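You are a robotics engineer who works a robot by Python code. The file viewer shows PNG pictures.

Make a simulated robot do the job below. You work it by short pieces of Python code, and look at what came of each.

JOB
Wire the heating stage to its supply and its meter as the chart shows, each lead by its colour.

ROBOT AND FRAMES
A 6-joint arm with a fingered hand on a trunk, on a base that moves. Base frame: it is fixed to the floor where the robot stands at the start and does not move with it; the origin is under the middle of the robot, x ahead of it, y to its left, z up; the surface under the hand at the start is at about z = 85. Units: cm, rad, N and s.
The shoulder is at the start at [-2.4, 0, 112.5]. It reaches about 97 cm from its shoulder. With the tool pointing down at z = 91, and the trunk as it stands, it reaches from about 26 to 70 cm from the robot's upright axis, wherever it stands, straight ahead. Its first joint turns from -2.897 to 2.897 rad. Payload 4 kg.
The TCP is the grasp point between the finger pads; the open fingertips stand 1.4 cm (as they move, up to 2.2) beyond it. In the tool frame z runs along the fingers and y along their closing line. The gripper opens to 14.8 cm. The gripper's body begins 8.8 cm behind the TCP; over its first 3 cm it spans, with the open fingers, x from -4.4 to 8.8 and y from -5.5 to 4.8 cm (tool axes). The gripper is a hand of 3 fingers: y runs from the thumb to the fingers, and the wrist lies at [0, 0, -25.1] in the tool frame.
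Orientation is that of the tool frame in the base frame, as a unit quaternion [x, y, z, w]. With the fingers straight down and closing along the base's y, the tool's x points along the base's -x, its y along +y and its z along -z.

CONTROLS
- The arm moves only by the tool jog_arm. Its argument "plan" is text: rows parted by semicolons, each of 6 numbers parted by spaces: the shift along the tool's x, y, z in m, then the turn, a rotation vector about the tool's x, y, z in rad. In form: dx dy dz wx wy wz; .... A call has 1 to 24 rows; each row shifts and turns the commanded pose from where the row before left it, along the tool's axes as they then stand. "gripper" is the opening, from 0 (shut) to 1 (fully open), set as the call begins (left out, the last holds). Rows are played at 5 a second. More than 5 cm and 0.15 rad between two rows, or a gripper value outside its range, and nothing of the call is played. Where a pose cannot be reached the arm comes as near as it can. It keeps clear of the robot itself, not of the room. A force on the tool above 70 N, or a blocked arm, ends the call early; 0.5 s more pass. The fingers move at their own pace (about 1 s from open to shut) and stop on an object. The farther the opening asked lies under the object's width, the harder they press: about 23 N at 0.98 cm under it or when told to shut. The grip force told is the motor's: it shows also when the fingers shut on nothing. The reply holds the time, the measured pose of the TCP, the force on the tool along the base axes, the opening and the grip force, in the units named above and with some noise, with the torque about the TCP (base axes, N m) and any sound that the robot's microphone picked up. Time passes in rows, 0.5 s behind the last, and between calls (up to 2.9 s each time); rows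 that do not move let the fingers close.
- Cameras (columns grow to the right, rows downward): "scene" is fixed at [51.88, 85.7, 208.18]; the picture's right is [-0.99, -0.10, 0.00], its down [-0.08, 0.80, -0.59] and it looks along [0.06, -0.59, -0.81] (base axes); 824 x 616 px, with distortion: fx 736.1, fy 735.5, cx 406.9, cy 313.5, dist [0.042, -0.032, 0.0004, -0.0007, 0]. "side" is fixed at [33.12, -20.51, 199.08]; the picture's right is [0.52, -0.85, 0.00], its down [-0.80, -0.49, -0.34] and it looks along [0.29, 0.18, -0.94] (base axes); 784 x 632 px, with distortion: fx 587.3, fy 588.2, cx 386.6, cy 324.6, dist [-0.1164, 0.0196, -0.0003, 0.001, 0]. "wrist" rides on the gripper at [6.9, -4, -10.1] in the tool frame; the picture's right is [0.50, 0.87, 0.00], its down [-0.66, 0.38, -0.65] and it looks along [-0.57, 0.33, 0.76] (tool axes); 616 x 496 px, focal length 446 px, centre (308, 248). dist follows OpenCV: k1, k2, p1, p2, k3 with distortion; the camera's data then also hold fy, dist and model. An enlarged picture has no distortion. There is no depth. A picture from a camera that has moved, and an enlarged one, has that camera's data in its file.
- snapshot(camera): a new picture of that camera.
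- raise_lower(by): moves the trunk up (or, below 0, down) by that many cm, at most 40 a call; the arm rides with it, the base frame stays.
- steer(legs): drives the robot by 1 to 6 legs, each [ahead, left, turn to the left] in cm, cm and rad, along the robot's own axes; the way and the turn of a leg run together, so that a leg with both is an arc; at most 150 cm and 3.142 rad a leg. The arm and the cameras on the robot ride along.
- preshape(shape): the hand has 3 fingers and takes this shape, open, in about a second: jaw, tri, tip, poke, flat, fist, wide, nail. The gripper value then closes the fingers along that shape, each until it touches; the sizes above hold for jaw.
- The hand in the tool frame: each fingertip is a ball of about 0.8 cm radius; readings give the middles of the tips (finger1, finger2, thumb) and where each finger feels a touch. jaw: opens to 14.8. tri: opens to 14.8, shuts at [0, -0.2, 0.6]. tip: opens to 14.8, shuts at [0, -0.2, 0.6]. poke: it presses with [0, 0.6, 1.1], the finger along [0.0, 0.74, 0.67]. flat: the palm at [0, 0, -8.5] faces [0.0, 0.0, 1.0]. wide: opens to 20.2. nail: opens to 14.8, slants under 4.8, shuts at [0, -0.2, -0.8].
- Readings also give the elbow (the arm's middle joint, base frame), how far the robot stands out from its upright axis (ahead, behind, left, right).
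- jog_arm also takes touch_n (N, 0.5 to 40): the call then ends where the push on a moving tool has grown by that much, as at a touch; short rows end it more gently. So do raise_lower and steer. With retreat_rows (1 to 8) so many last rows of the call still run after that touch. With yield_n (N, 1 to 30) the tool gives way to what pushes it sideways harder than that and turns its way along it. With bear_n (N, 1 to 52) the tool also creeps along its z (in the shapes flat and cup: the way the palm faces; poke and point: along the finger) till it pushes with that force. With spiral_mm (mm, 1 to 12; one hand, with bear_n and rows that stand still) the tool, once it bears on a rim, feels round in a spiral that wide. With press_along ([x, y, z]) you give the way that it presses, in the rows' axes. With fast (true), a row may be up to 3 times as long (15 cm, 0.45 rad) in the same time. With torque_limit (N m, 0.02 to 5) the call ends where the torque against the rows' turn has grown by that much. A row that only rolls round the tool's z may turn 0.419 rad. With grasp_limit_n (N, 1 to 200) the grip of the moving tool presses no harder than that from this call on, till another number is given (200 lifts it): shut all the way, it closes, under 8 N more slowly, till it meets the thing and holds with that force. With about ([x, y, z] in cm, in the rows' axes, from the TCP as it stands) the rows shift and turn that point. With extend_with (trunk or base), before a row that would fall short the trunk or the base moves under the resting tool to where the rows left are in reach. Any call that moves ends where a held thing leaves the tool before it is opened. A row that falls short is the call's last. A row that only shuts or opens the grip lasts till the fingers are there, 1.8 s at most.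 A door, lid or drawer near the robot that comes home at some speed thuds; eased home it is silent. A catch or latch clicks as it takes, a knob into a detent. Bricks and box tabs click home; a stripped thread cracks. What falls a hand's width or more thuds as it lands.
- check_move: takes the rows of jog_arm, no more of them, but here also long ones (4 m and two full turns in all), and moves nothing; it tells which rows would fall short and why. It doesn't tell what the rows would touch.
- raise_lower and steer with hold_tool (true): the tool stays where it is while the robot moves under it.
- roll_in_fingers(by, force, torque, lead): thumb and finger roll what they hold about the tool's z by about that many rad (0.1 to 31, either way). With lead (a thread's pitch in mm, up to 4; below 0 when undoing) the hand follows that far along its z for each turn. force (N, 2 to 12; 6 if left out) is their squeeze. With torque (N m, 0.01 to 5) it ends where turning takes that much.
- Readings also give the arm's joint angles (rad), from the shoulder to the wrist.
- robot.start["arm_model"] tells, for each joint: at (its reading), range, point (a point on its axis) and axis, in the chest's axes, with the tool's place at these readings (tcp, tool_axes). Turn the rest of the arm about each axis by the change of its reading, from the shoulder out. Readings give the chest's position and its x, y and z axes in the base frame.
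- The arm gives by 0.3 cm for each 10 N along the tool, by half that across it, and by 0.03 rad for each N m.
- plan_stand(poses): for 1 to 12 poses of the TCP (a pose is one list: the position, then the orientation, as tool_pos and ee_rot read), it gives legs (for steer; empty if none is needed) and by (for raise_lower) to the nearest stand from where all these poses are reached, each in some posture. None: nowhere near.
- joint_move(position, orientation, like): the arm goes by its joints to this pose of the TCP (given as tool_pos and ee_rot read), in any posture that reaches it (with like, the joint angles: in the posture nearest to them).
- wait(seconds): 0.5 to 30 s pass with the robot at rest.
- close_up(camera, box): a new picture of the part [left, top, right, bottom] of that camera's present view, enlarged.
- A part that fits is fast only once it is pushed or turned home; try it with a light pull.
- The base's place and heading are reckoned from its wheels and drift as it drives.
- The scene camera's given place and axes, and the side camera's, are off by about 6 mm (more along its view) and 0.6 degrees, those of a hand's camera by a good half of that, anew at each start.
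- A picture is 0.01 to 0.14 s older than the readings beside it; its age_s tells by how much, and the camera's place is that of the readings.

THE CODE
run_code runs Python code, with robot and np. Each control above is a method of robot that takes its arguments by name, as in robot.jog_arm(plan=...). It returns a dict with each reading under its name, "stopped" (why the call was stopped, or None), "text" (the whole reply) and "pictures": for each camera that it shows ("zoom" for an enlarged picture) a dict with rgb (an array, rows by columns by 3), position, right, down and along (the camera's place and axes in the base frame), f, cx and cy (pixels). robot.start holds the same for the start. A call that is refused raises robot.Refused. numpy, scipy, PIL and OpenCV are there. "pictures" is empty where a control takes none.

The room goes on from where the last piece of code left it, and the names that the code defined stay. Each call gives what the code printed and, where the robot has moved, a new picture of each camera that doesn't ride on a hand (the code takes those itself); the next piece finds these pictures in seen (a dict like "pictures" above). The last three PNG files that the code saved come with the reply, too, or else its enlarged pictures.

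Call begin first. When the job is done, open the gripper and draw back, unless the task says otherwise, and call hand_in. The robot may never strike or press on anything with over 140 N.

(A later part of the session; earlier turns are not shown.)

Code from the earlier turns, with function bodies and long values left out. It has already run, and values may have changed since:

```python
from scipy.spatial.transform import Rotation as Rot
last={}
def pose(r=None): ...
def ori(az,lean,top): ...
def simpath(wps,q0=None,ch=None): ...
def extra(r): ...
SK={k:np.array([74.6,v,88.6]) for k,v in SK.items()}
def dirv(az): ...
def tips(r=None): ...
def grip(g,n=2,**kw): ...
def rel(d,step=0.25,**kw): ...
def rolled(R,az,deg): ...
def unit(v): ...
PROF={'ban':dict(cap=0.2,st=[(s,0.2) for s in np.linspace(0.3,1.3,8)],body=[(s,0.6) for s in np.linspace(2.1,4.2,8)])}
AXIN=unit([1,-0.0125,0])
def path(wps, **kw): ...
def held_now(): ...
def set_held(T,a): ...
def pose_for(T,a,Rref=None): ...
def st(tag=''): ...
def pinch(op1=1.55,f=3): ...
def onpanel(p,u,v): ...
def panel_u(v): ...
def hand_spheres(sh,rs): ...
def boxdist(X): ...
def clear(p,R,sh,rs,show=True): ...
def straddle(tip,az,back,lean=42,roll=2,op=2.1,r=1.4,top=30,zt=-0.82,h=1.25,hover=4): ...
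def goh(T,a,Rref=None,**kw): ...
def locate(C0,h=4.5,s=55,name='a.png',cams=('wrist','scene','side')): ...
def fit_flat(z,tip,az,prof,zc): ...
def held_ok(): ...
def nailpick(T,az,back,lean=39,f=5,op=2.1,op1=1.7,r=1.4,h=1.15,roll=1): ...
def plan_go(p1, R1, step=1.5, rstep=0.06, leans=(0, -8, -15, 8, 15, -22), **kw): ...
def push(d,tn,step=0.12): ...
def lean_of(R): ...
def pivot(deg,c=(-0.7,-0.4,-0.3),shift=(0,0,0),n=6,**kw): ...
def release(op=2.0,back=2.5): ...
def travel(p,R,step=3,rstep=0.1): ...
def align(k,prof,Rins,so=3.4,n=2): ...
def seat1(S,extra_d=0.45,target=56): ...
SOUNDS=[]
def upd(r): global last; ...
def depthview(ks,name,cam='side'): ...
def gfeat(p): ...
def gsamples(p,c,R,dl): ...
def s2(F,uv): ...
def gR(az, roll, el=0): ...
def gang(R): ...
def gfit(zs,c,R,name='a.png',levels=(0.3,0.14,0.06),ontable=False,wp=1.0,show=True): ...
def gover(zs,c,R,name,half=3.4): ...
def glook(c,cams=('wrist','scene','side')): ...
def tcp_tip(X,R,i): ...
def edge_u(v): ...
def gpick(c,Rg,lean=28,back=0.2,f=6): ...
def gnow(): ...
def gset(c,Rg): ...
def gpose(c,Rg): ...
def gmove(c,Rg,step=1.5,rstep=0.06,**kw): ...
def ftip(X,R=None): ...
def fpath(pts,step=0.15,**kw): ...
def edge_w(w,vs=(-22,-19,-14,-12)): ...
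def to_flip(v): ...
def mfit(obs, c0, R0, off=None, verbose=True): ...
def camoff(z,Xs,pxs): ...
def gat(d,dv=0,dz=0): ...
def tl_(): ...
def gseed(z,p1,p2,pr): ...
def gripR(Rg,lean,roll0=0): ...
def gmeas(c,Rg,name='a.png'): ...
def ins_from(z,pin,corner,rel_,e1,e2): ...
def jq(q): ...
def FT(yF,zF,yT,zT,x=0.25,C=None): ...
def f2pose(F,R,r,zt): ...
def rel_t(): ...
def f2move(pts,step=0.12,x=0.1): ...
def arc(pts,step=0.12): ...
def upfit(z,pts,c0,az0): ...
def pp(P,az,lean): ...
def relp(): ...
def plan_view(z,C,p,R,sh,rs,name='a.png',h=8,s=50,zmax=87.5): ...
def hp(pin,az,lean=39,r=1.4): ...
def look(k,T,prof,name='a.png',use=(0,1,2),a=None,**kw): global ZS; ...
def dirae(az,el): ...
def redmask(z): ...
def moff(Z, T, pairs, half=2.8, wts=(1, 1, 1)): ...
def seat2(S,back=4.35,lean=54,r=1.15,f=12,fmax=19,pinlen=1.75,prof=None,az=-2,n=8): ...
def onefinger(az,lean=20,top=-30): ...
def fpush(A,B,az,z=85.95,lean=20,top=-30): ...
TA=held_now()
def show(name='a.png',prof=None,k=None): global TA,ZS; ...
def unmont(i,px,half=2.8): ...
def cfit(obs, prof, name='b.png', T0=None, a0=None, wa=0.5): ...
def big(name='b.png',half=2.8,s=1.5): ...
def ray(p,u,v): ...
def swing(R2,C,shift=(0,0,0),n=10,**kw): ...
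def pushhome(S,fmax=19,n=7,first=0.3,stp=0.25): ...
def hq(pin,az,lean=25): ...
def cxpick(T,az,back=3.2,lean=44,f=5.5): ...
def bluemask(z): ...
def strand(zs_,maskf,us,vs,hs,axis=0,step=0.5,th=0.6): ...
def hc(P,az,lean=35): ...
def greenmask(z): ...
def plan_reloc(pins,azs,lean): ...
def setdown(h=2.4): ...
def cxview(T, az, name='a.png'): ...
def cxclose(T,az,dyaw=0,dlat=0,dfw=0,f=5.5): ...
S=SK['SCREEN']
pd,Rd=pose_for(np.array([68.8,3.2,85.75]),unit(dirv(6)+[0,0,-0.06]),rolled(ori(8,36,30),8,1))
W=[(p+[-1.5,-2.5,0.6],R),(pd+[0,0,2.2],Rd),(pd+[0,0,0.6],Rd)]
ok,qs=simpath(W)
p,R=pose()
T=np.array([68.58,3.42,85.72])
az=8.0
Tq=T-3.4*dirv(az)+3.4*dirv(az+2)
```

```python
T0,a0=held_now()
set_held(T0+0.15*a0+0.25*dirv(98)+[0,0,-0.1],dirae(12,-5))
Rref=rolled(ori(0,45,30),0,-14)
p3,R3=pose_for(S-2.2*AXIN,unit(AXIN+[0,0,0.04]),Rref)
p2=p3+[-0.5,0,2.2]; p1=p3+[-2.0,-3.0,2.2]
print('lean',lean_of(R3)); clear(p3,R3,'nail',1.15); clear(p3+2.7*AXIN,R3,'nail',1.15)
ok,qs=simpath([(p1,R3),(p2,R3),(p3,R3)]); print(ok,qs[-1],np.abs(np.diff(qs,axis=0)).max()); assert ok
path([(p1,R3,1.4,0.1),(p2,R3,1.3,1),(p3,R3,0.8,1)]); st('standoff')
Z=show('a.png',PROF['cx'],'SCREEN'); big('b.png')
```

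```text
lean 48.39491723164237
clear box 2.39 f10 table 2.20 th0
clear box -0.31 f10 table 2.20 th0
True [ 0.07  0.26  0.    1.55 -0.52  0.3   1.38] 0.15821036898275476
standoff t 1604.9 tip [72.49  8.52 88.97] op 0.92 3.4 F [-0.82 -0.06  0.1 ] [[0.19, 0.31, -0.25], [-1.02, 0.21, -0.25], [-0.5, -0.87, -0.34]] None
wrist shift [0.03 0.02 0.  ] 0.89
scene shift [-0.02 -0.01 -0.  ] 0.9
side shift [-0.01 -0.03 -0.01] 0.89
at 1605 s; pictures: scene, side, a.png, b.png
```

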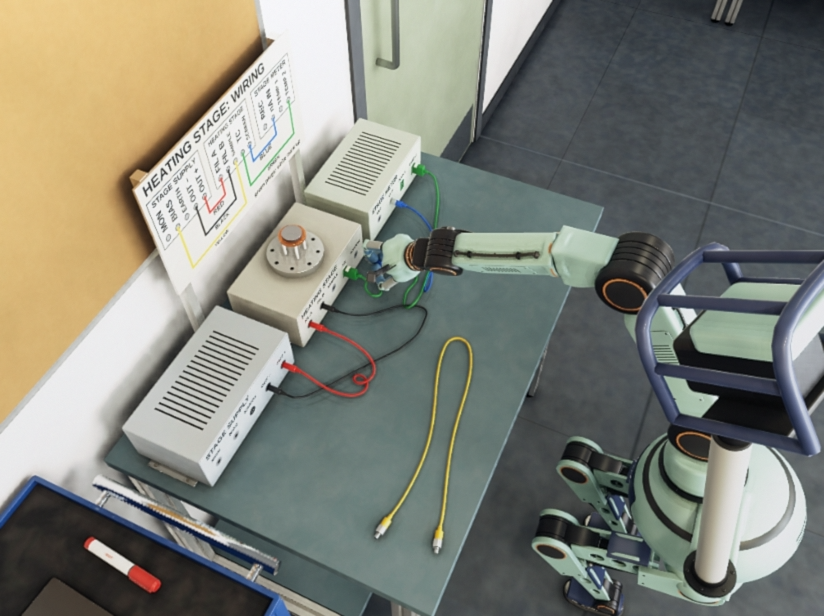

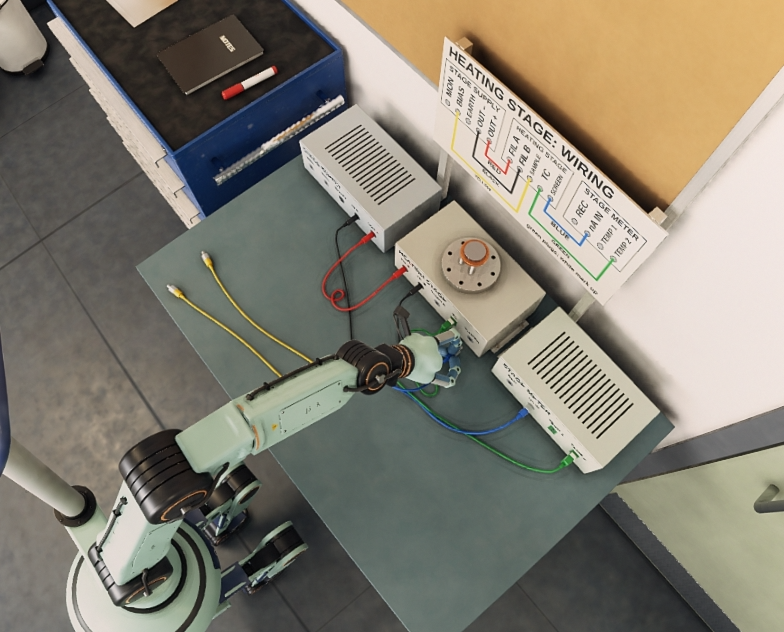

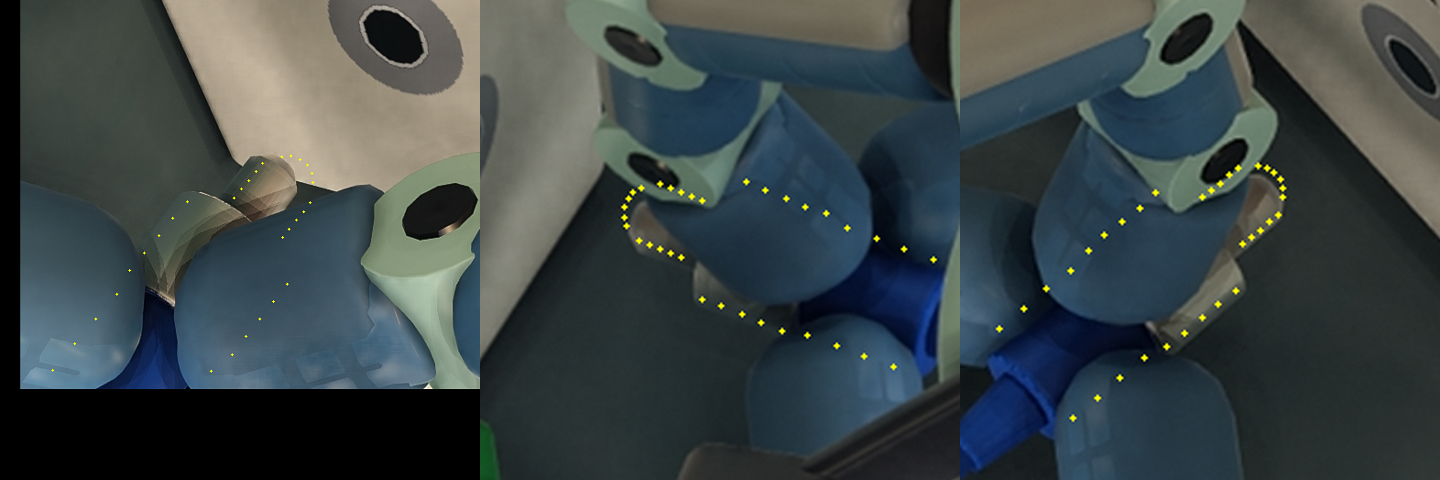

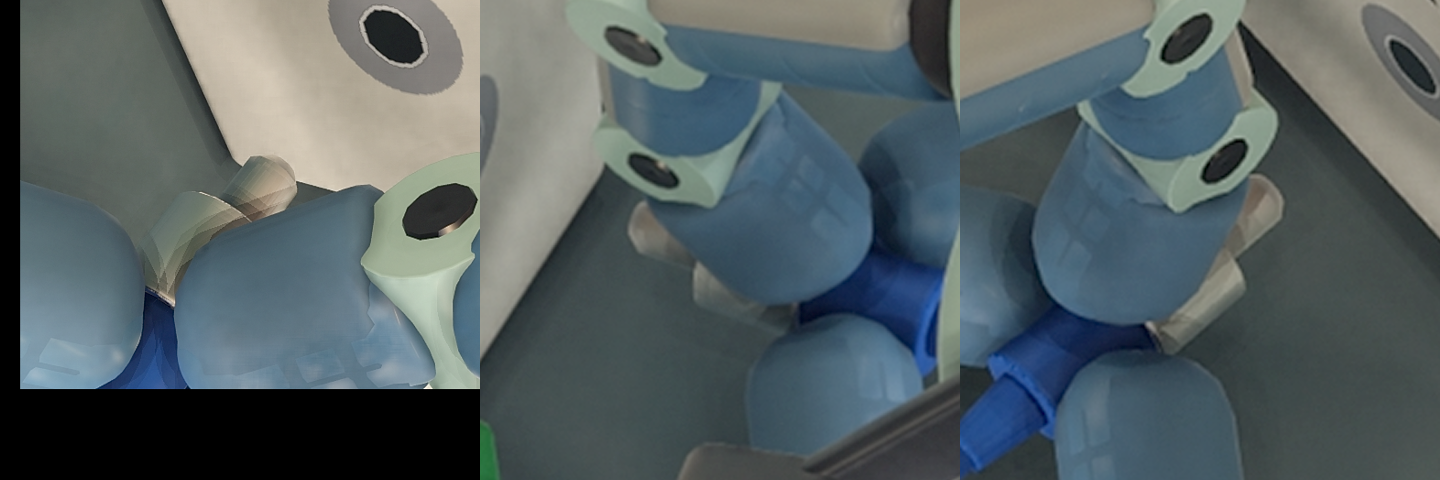

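```python
obs=[(0,(225,186),('sil',0.35)),(0,(243,163),('sil',0.35)),(0,(285,206),('sil',0.35)),(0,(160,215),('sil',0.725)),(0,(175,198),('sil',0.725)),(0,(274,170),('pt',0.05)),
(1,(650,256),('sil',0.35)),(1,(680,266),('sil',0.35)),(1,(637,222),('pt',0.05)),(1,(720,313),('sil',0.725)),(1,(770,330),('sil',0.725)),(1,(900,256),('sil',0.685)),(1,(930,267),('sil',0.685)),
(2,(1260,238),('sil',0.35)),(2,(1276,222),('sil',0.35)),(2,(1270,190),('pt',0.05)),(2,(1220,314),('sil',0.725)),(2,(1185,343),('sil',0.725)),(2,(1020,333),('sil',0.685)),(2,(1050,308),('sil',0.685)),(2,(1020,400),('pt',3.9))]
T,a=cfit(obs,PROF['cx'],'b.png'); print(TA)
set_held(T,a)
for el in [0,3,6]:
    aa=unit(AXIN+[0,0,np.tan(np.radians(el))]); p,R=pose_for(S+0.5*AXIN,aa)
    print(el,round(lean_of(R),1),end=' '); clear(p,R,'nail',1.15); print('   ',simpath([(p,R)])[1][-1])
```

```text
cfit tip [72.41  8.5  88.72] az 0.7 el 2.6 res [ 0.    0.01 -0.03 -0.02 -0.02  0.03  0.04 -0.02 -0.01 -0.02  0.02 -0.01  0.02 -0.04 -0.06 -0.03 -0.03 -0.   -0.02 -0.   -0.02 -0.   -0.02 -0.03
 -0.05 -0.06  0.06  0.    0.02]
(array([72.49,  8.52, 88.97]), array([ 1.  , -0.01,  0.04]))
0 45.7 clear box -0.59 f10 table 2.66 th0
    [ 0.05  0.35  0.    1.36 -0.43  0.45  1.29]
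3 48.6 clear box -0.40 f10 table 2.44 th0
    [ 0.05  0.33  0.    1.42 -0.53  0.36  1.4 ]
6 51.4 clear box -0.22 f10 table 2.22 th0
    [ 0.06  0.32  0.    1.48 -0.69  0.29  1.57]
at 1605 s; pictures: b.png
```

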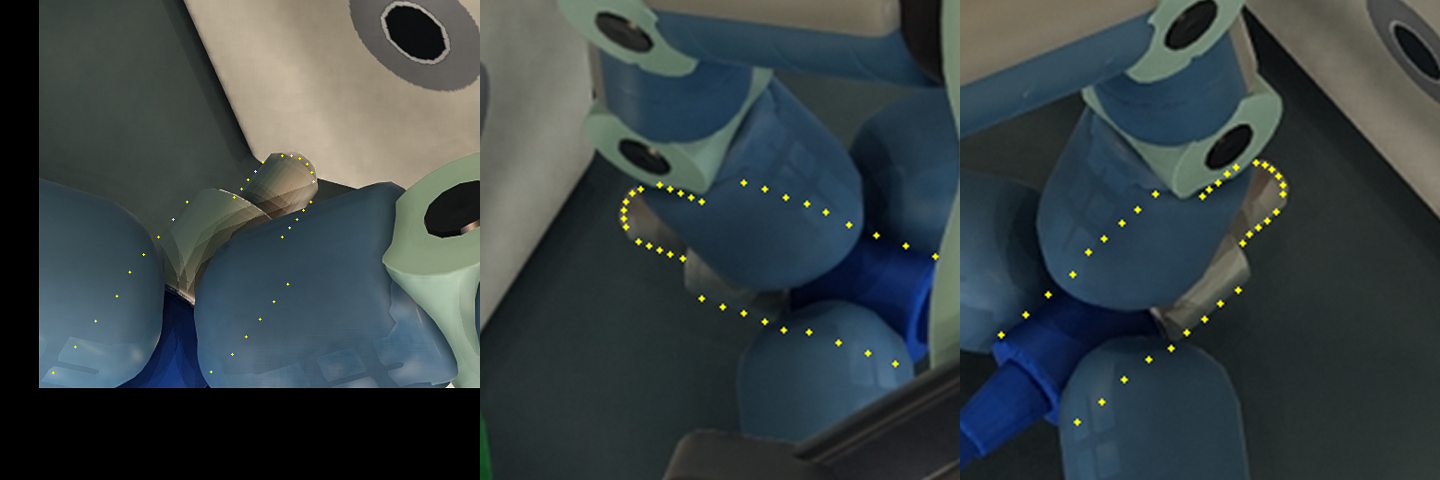

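```python
aa=unit(AXIN+[0,0,np.tan(np.radians(6))]); p,R=pose_for(S-0.45*AXIN,aa)
path([(p,R,0.7,0.05)]); st('near')
Z=show('a.png',PROF['cx'],'SCREEN'); big('b.png')
```

```text
near t 1605.9 tip [74.2   8.52 89.  ] op 0.92 3.2 F [0.13 0.57 0.1 ] [[0.16, 0.28, -0.27], [-1.04, 0.23, -0.17], [-0.46, -0.97, -0.36]] None
wrist shift [-0.04  0.02 -0.06] 0.72
at 1606 s; pictures: scene, side, a.png, b.png
```

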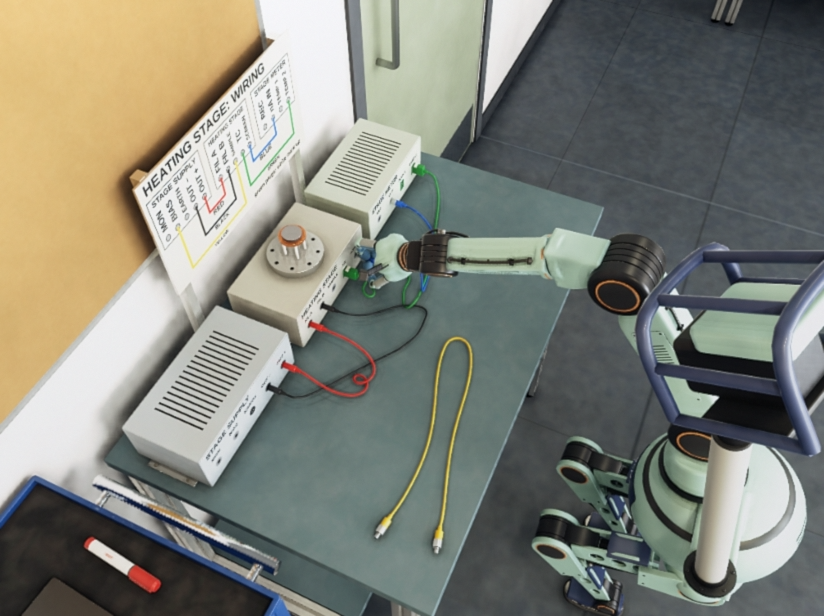

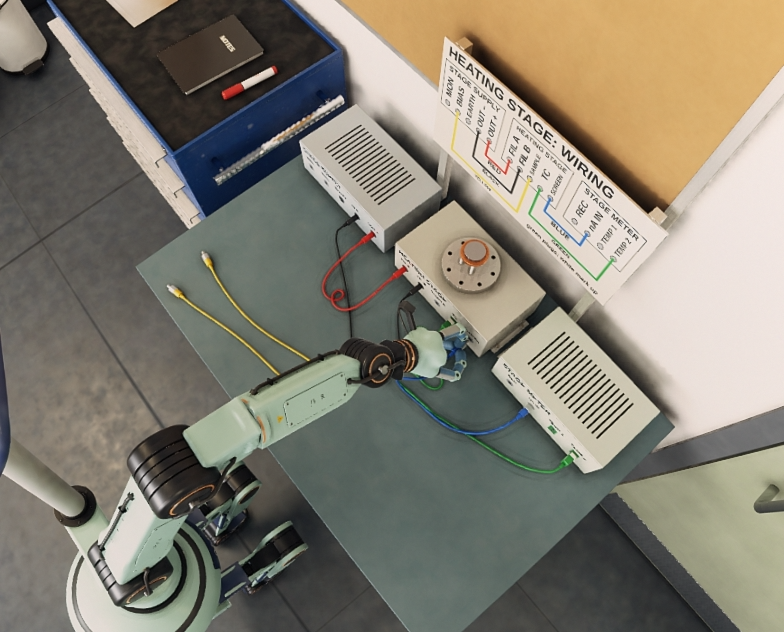

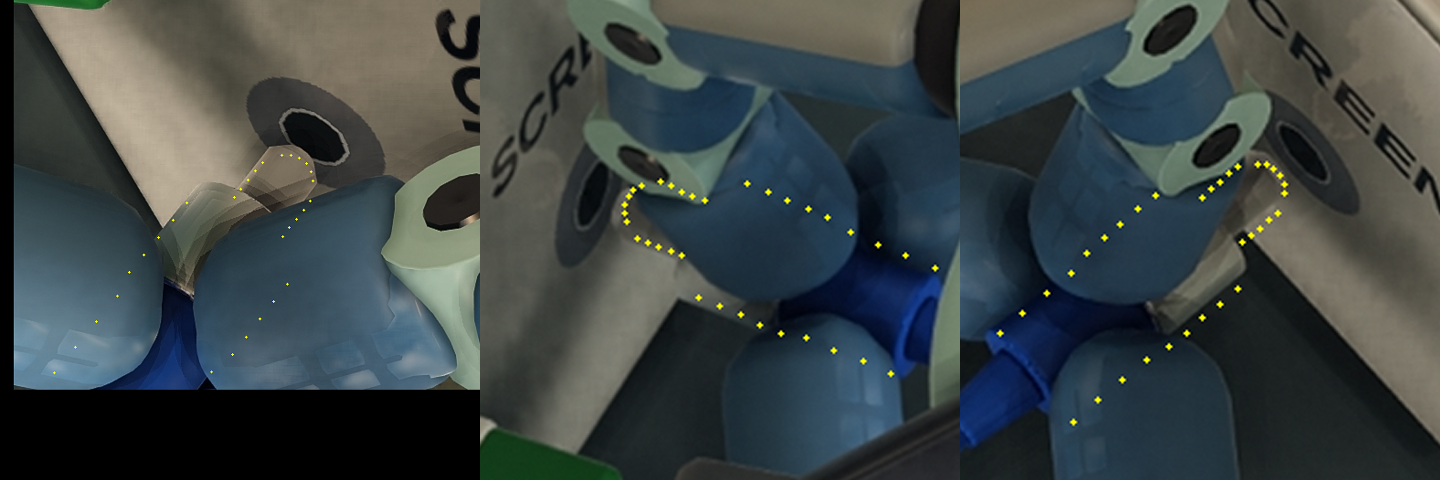

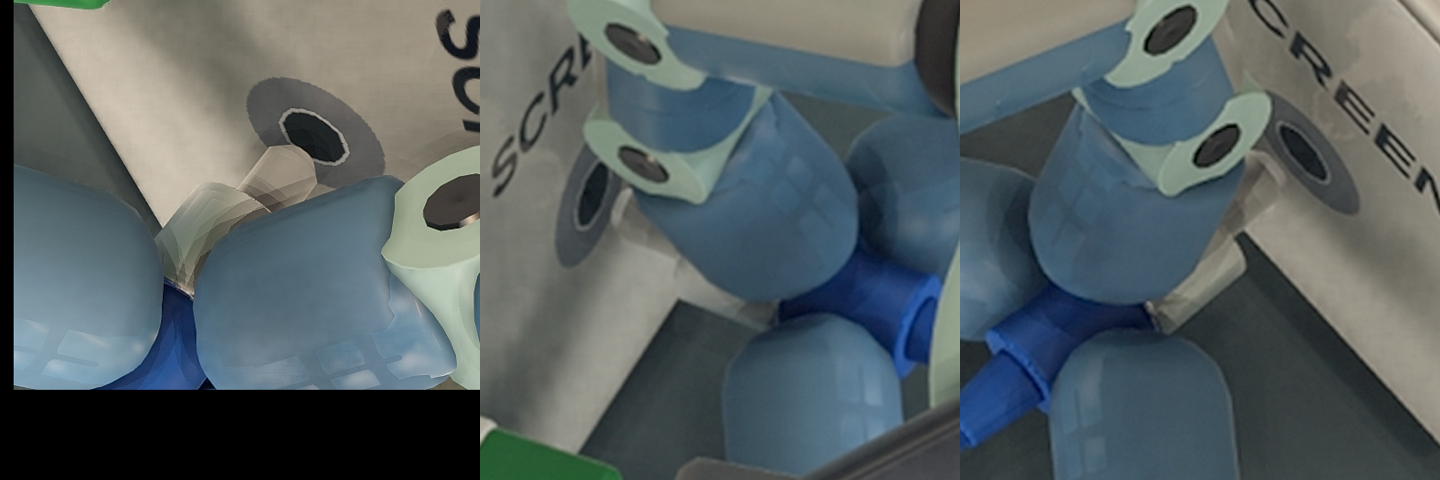

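```python
e=moff(Z,held_now()[0],[((292,162),(314,137)),((622,212),(593,196)),((1268,174),(1303,153))])
lat=e-AXIN*(e@AXIN); print(lat, e@AXIN)
assert np.linalg.norm(lat)<0.4
p,R=pose(); d0=-(e@AXIN)
p_in=p-lat+(d0+0.55)*AXIN
r=path([(p-lat+0.2*AXIN,R,0.25,1),(p_in,R,0.16,1)],touch_n=3); st('in'); print(pose()[0]-p, extra(r))
Z=show('a.png',PROF['cx']); big('b.png')
```

```text
offset [-0.45  0.08 -0.01] res px [ 0. -0.  3.  1.  2. -2.]
[ 0.    0.07 -0.01] -0.4515990791464924
in t 1608.0 tip [74.94  8.38 88.91] op 0.89 5.6 F [-0.38  0.51  0.  ] [[0.28, 0.28, -0.31], [-1.1, 0.19, -0.19], [-0.58, -0.9, -0.23]] stopped in row 7: the force on the tool changed by as much as was asked; the commanded pose now lies on the row's line, as far along as the tool got
[ 0.74 -0.13 -0.1 ] ['touch: [[0.28, 0.28, -0.31], [-1.1, 0.19, -0.19], [-0.58, -0.9, -0.23]]', "stopped in row 7: the force on the tool changed by as much as was asked; the commanded pose now lies on the row's line, as far along as the tool got"]
at 1608 s; pictures: scene, side, a.png, b.png
```

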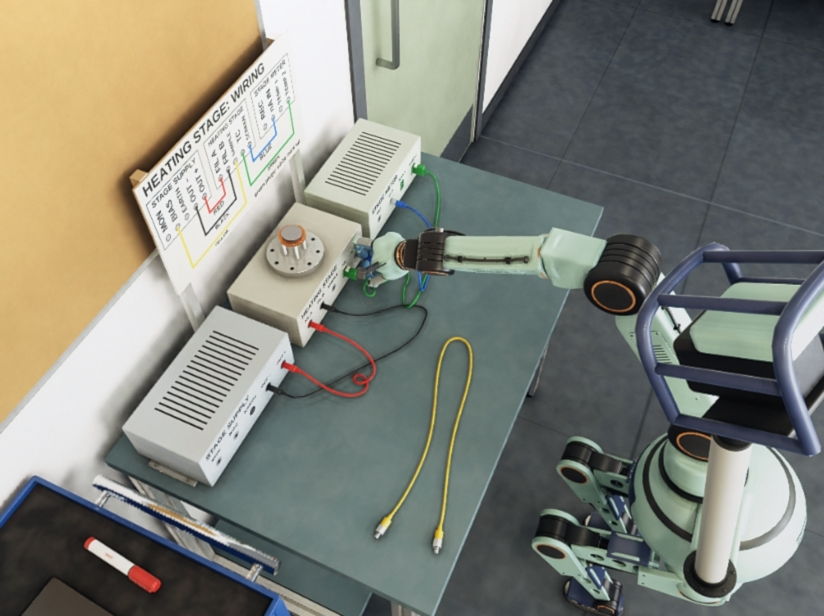

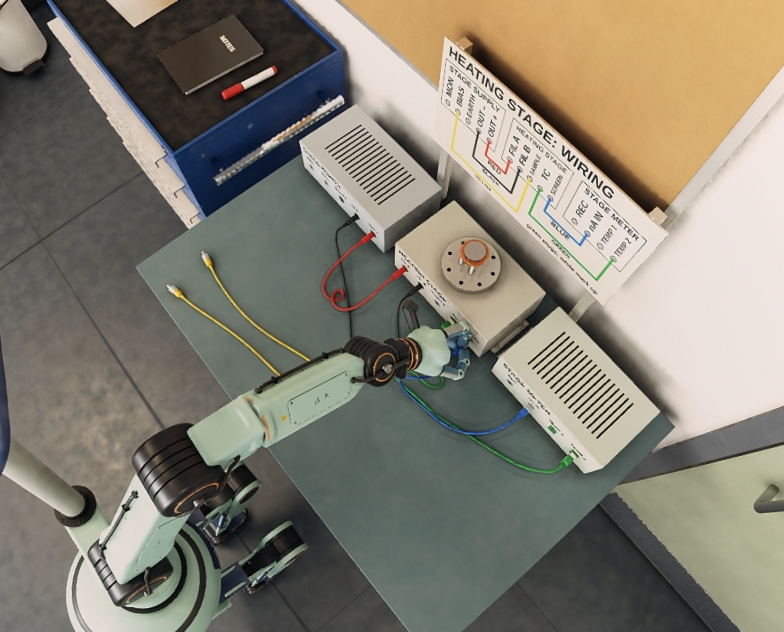

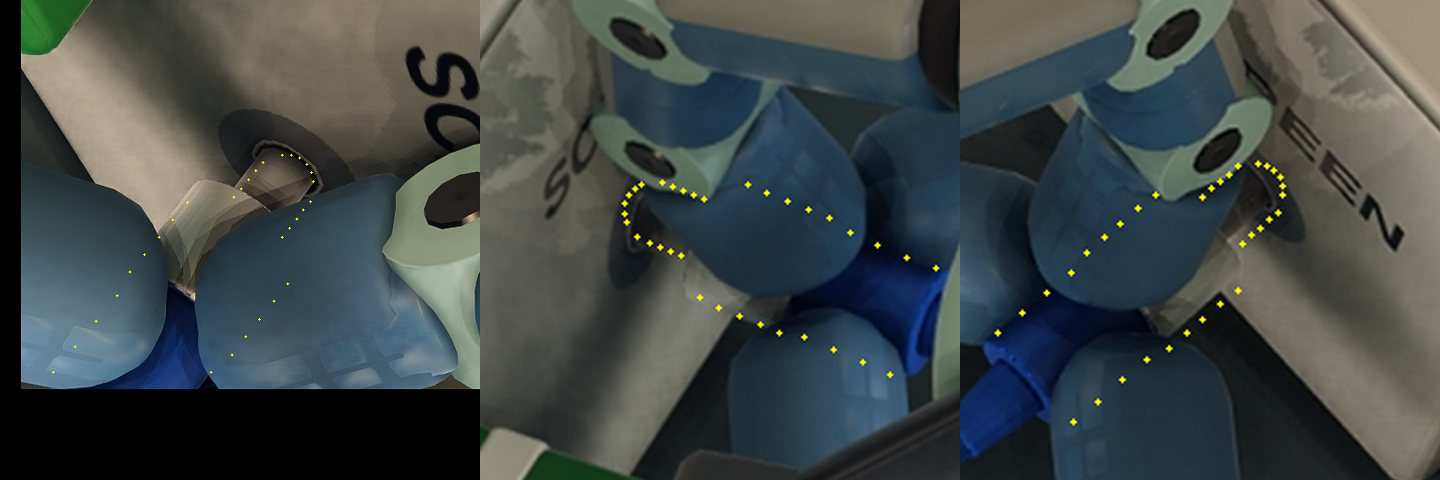

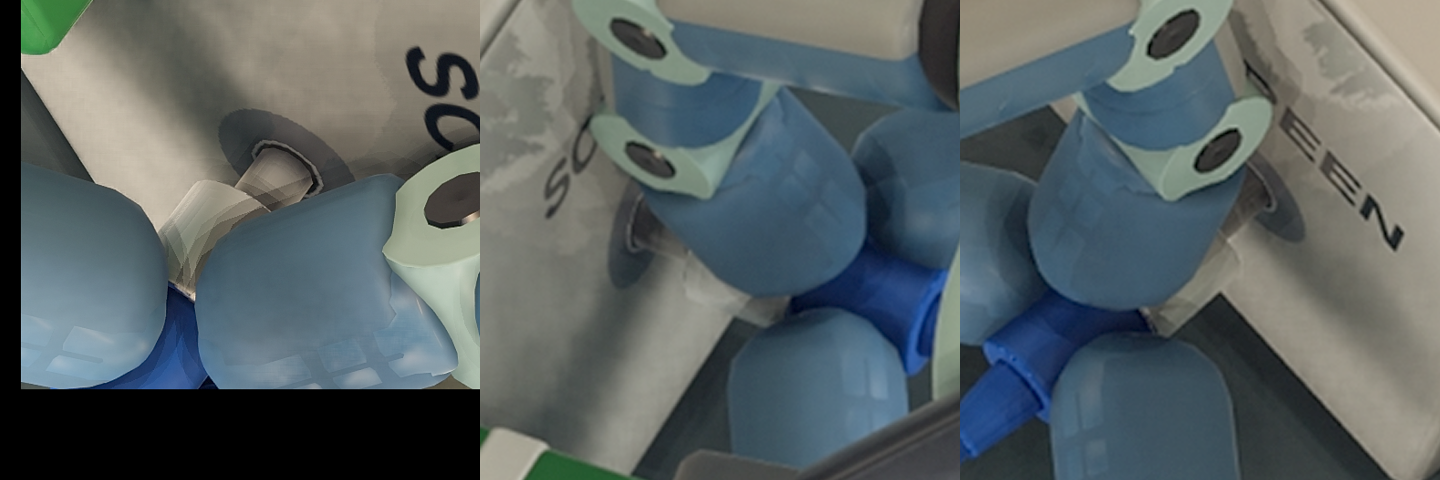

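```python
p,R=pose(); tt=np.array(last['touch']); C=p+R@tt[1:].mean(0); print('C',C-S, 'tips',tips()-S)
z=R[:,2]; print('hand az',np.degrees(np.arctan2(z[1],z[0])),lean_of(R), last['joint angles'])
def trysw(R2,C,shift):
    p,R=pose(); c=R.T@(C-p); rv=Rot.from_matrix(R2@R.T).as_rotvec(); wps=[]
    for i in range(1,11):
        Ri=Rot.from_rotvec(rv*i/10).as_matrix()@R; wps.append((C+np.array(shift)*min(1,2*i/10)-Ri@c,Ri))
    ok,qs=simpath(wps); print(ok,qs[-1],np.abs(np.diff(qs,axis=0)).max().round(2),end=' '); clear(*wps[-1],'nail',1.15)
for lean_ in [57,60,63]:
    for da in [0,-4]:
        R2=Rot.from_rotvec([0,0,np.radians(da)]).as_matrix()@Rot.from_rotvec([0,-np.radians(lean_-lean_of(R)),0]).as_matrix()@R
        print(lean_,da,round(lean_of(R2),1),end=' '); trysw(R2,C,0.3*AXIN+[0,0,0.15])
```

```text
C [-2.74 -0.16 -0.32] tips [[-2.15  0.38  1.51]
 [-3.08 -1.21  0.67]
 [-2.95  1.14 -0.09]]
hand az -16.616514823406956 51.31059057060018 [0.058, 0.311, 0.0, 1.482, -0.661, 0.284, 1.543]
57 0 56.8 True [ 0.06  0.3   0.    1.56 -1.23  0.18  2.12] 0.09 clear box 0.05 f10 table 2.27 th0
57 -4 56.8 True [ 0.03  0.31  0.    1.54 -1.27  0.27  2.21] 0.07 clear box -0.01 f10 table 2.27 th0
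60 0 59.7 True [ 0.06  0.29  0.    1.6  -1.73  0.17  2.64] 0.15 clear box 0.27 f10 table 2.21 th0
60 -4 59.7 True [ 0.03  0.3   0.    1.58 -1.61  0.26  2.56] 0.11 clear box 0.21 f10 table 2.21 th0
63 0 62.6 False [ 0.06  0.29  0.    1.64 -2.17  0.2   3.09] 0.21 clear box 0.48 f10 table 2.04 th1
63 -4 62.6 True [ 0.03  0.3   0.    1.62 -1.93  0.28  2.89] 0.16 clear box 0.42 f10 table 2.04 th1
at 1608 s; pictures: none, as the robot has not moved
```

```python
p,R=pose()
R2=Rot.from_rotvec([0,0,np.radians(-2)]).as_matrix()@Rot.from_rotvec([0,-np.radians(59.5-lean_of(R)),0]).as_matrix()@R
r=swing(R2,C,shift=0.3*AXIN+[0,0.05,0.15],n=7,touch_n=9); st('swung'); print(extra(r))
p,R=pose(); r=path([(p+0.45*AXIN,R,0.12,1),(p+0.45*AXIN,R,1,1)],touch_n=8); st('pushed'); print(pose()[0]-p,tips()-S)
Z=show('a.png',PROF['cx']); big('b.png'); depthview(['SCREEN'],'c.png')
```

```text
swing True [ 0.05  0.3   0.    1.59 -1.59  0.21  2.52] 0.1675983609920979
swung t 1609.8 tip [75.07  8.4  89.62] op 0.77 5.5 F [-3.23 -0.45 -0.2 ] [[-0.05, 0.09, -0.33], [-0.85, 0.32, -0.32], [-0.36, -0.95, -0.22]] None
['touch: [[-0.05, 0.09, -0.33], [-0.85, 0.32, -0.32], [-0.36, -0.95, -0.22]]']
pushed t 1611.0 tip [75.37  8.42 89.55] op 0.84 5.1 F [-8.16  1.7  -1.5 ] [[0.07, 0.02, -0.38], [-0.93, 0.38, -0.28], [-0.25, -0.97, -0.23]] None
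[ 0.29  0.01 -0.06] [[-2.02  0.48  1.62]
 [-2.61 -1.02  0.87]
 [-2.43  1.27  0.08]]
at 1611 s; pictures: scene, side, a.png, b.png, c.png
```

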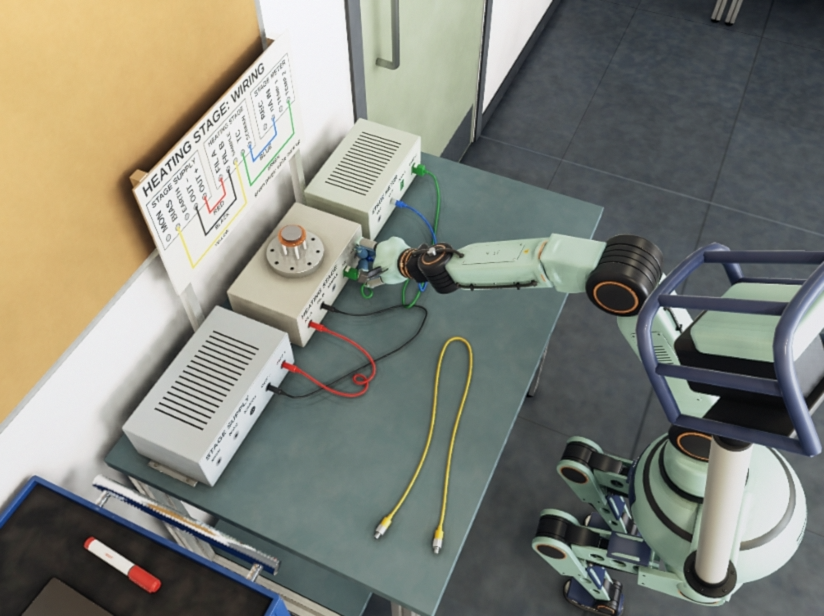

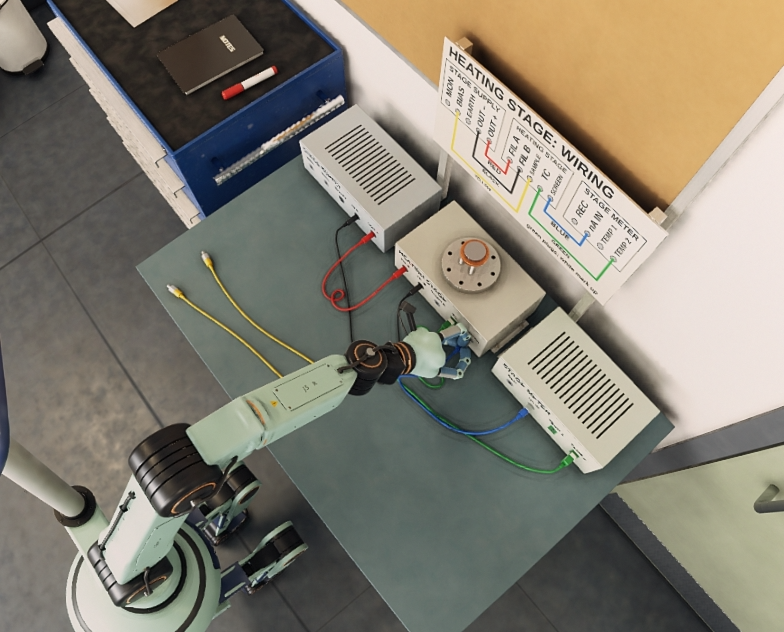

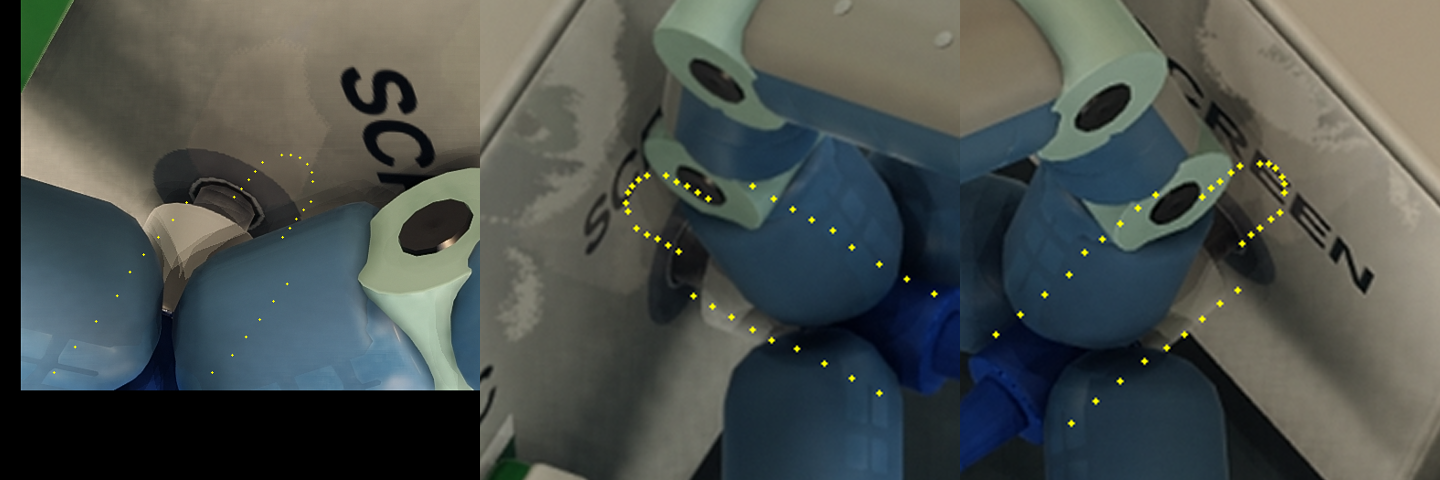

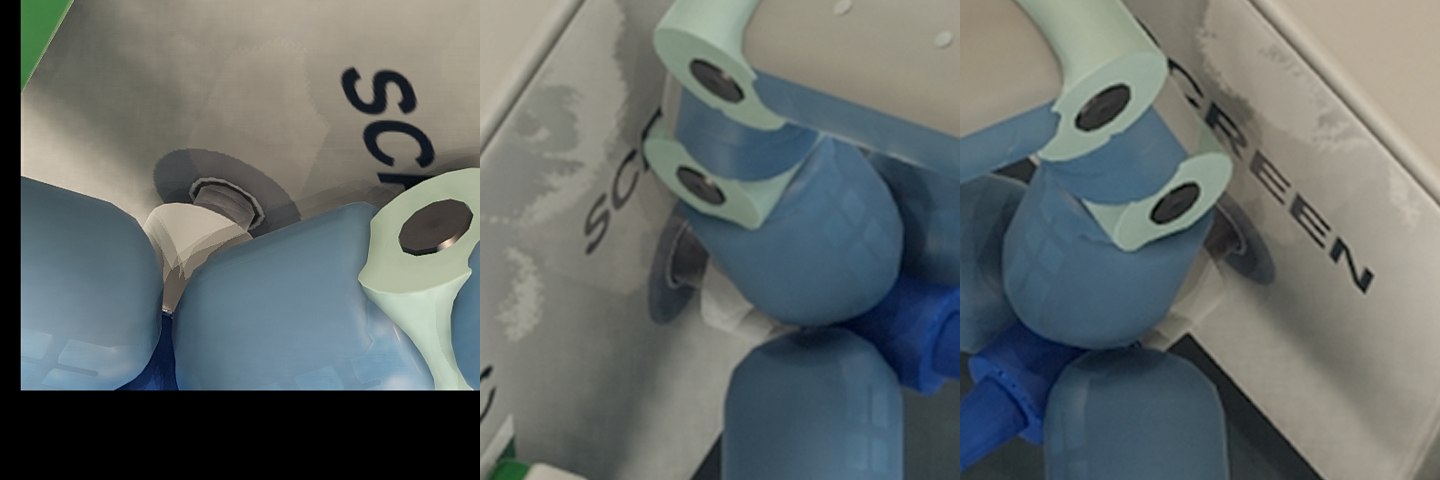

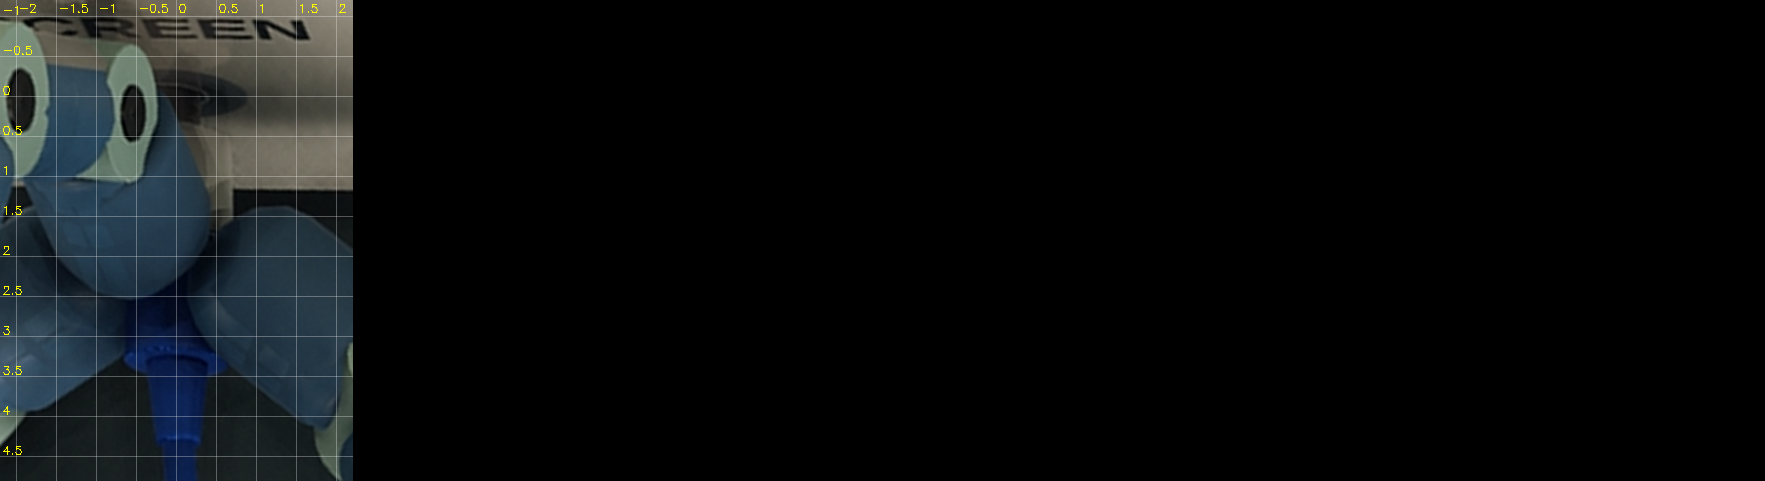

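```python
pushhome(S,fmax=17,n=3,first=0.25,stp=0.2); print(last['touch'],SOUNDS[-2:])
Z=show('a.png',PROF['cx']); big('b.png'); depthview(['SCREEN','nA'] if 'nA' in SK else ['SCREEN'],'c.png'); print(SK.keys())
```

```text
[0.2  0.17 0.14] [-9.99  1.83 -1.14] 0.84 []
[0.15 0.1  0.  ] [-12.26   2.73  -0.98] 0.93 []
[ 0.39 -0.01 -0.05] [-12.25   3.01  -1.65] 0.94 []
[[-1.86  0.45  1.56]
 [-2.22 -1.01  0.82]
 [-2.03  1.27  0.03]]
[[2.93, 1.49, -0.83], [-0.92, 0.31, -0.31], [-0.33, -0.83, -0.18]] [(1254.5, 'heard: snap'), (1343.8, 'heard: snap')]
dict_keys(['MON', 'BIAS', 'EARTH', 'OUT-', 'OUT+', 'FILA', 'FILB', 'SAMPLE', 'TC', 'SCREEN', 'REC', 'nA', 'T1', 'T2'])
at 1615 s; pictures: scene, side, a.png, b.png, c.png
```

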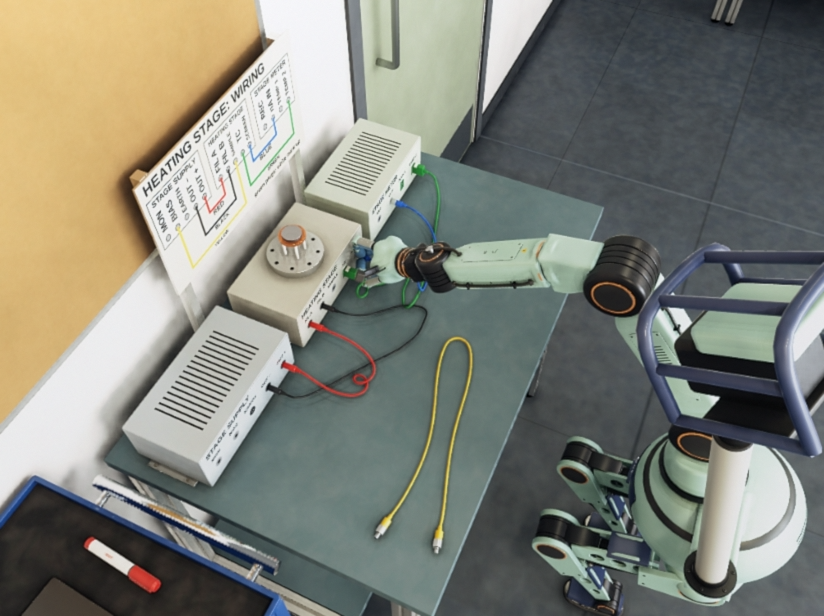

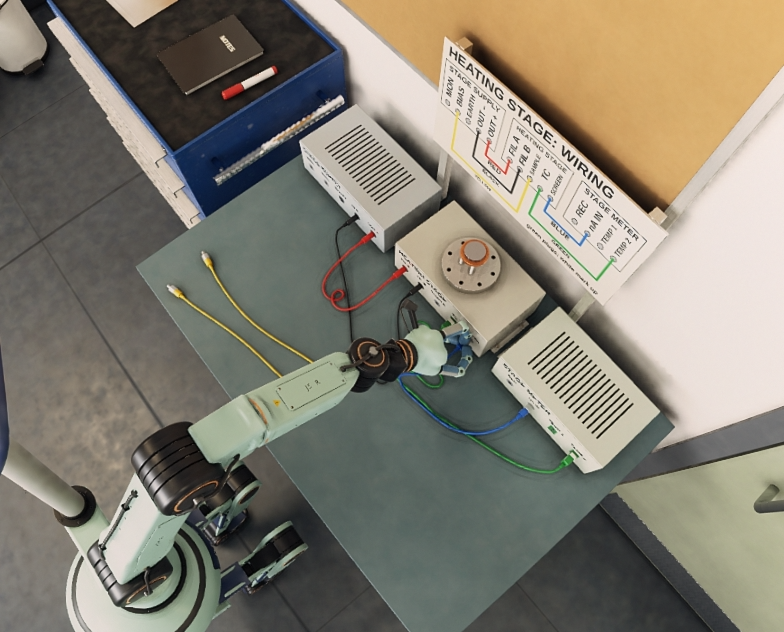

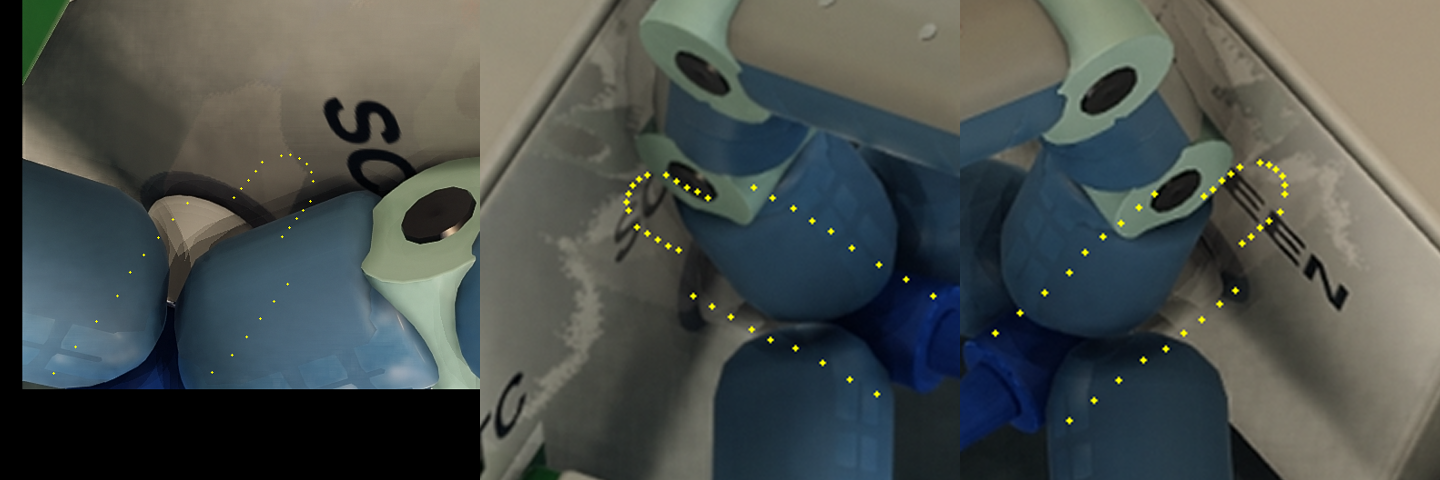

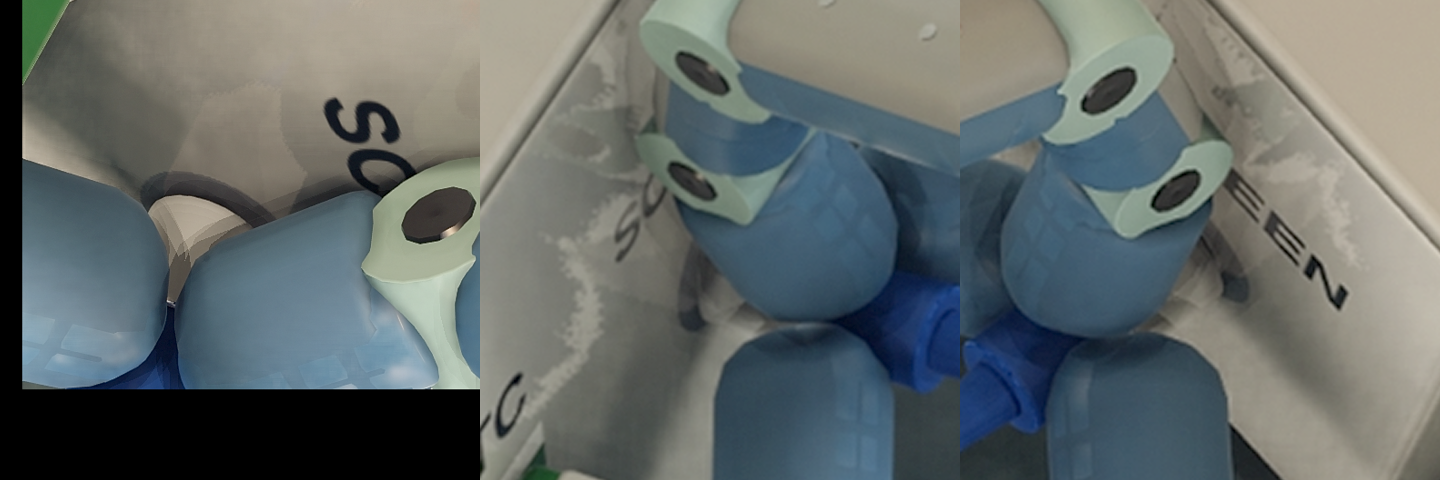

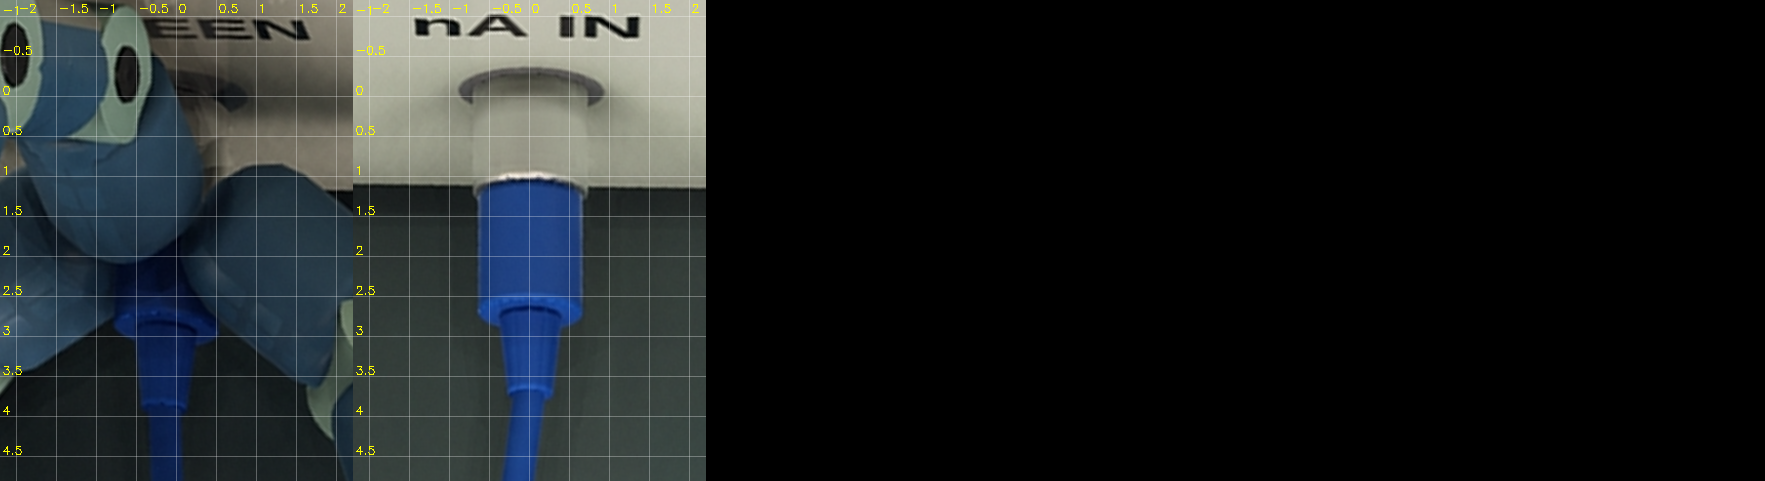

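```python
p,R=pose(); tt=np.array(last['touch']); C=p+R@tt[1:].mean(0); print(lean_of(R),last['joint angles'])
R2=Rot.from_rotvec([0,0,np.radians(-1)]).as_matrix()@Rot.from_rotvec([0,-np.radians(2.3),0]).as_matrix()@R
r=swing(R2,C,shift=0.15*AXIN+[0,0.05,0.0],n=4,touch_n=9); st('swung'); print(extra(r))
pushhome(S,fmax=18,n=3,first=0.25,stp=0.2); print(last['touch'],SOUNDS[-2:])
depthview(['SCREEN','nA'],'c.png')
```

```text
59.172602904704576 [0.042, 0.316, 0.0, 1.555, -1.527, 0.213, 2.459]
swing True [ 0.03  0.32  0.    1.58 -1.77  0.25  2.73] 0.06847452578430024
   >>> 1616.0 heard: snap
swung t 1616.0 tip [75.82  8.53 89.7 ] op 0.94 5.8 F [-14.36   1.    -2.2 ] [[-0.16, 0.21, -0.42], [-0.93, 0.28, -0.41], [-0.3, -0.87, -0.23]] None
['touch: [[-0.16, 0.21, -0.42], [-0.93, 0.28, -0.41], [-0.3, -0.87, -0.23]]', 'heard: snap']
[ 0.05 -0.02  0.03] [-19.     2.23  -3.51] 0.9 []
[[-1.65  0.49  1.68]
 [-2.11 -0.87  0.93]
 [-1.92  1.53  0.17]]
[[2.82, 1.46, -0.75], [-0.85, 0.33, -0.41], [-0.28, -0.85, -0.18]] [(1343.8, 'heard: snap'), (1616.0, 'heard: snap')]
at 1617 s; pictures: scene, side, c.png
```

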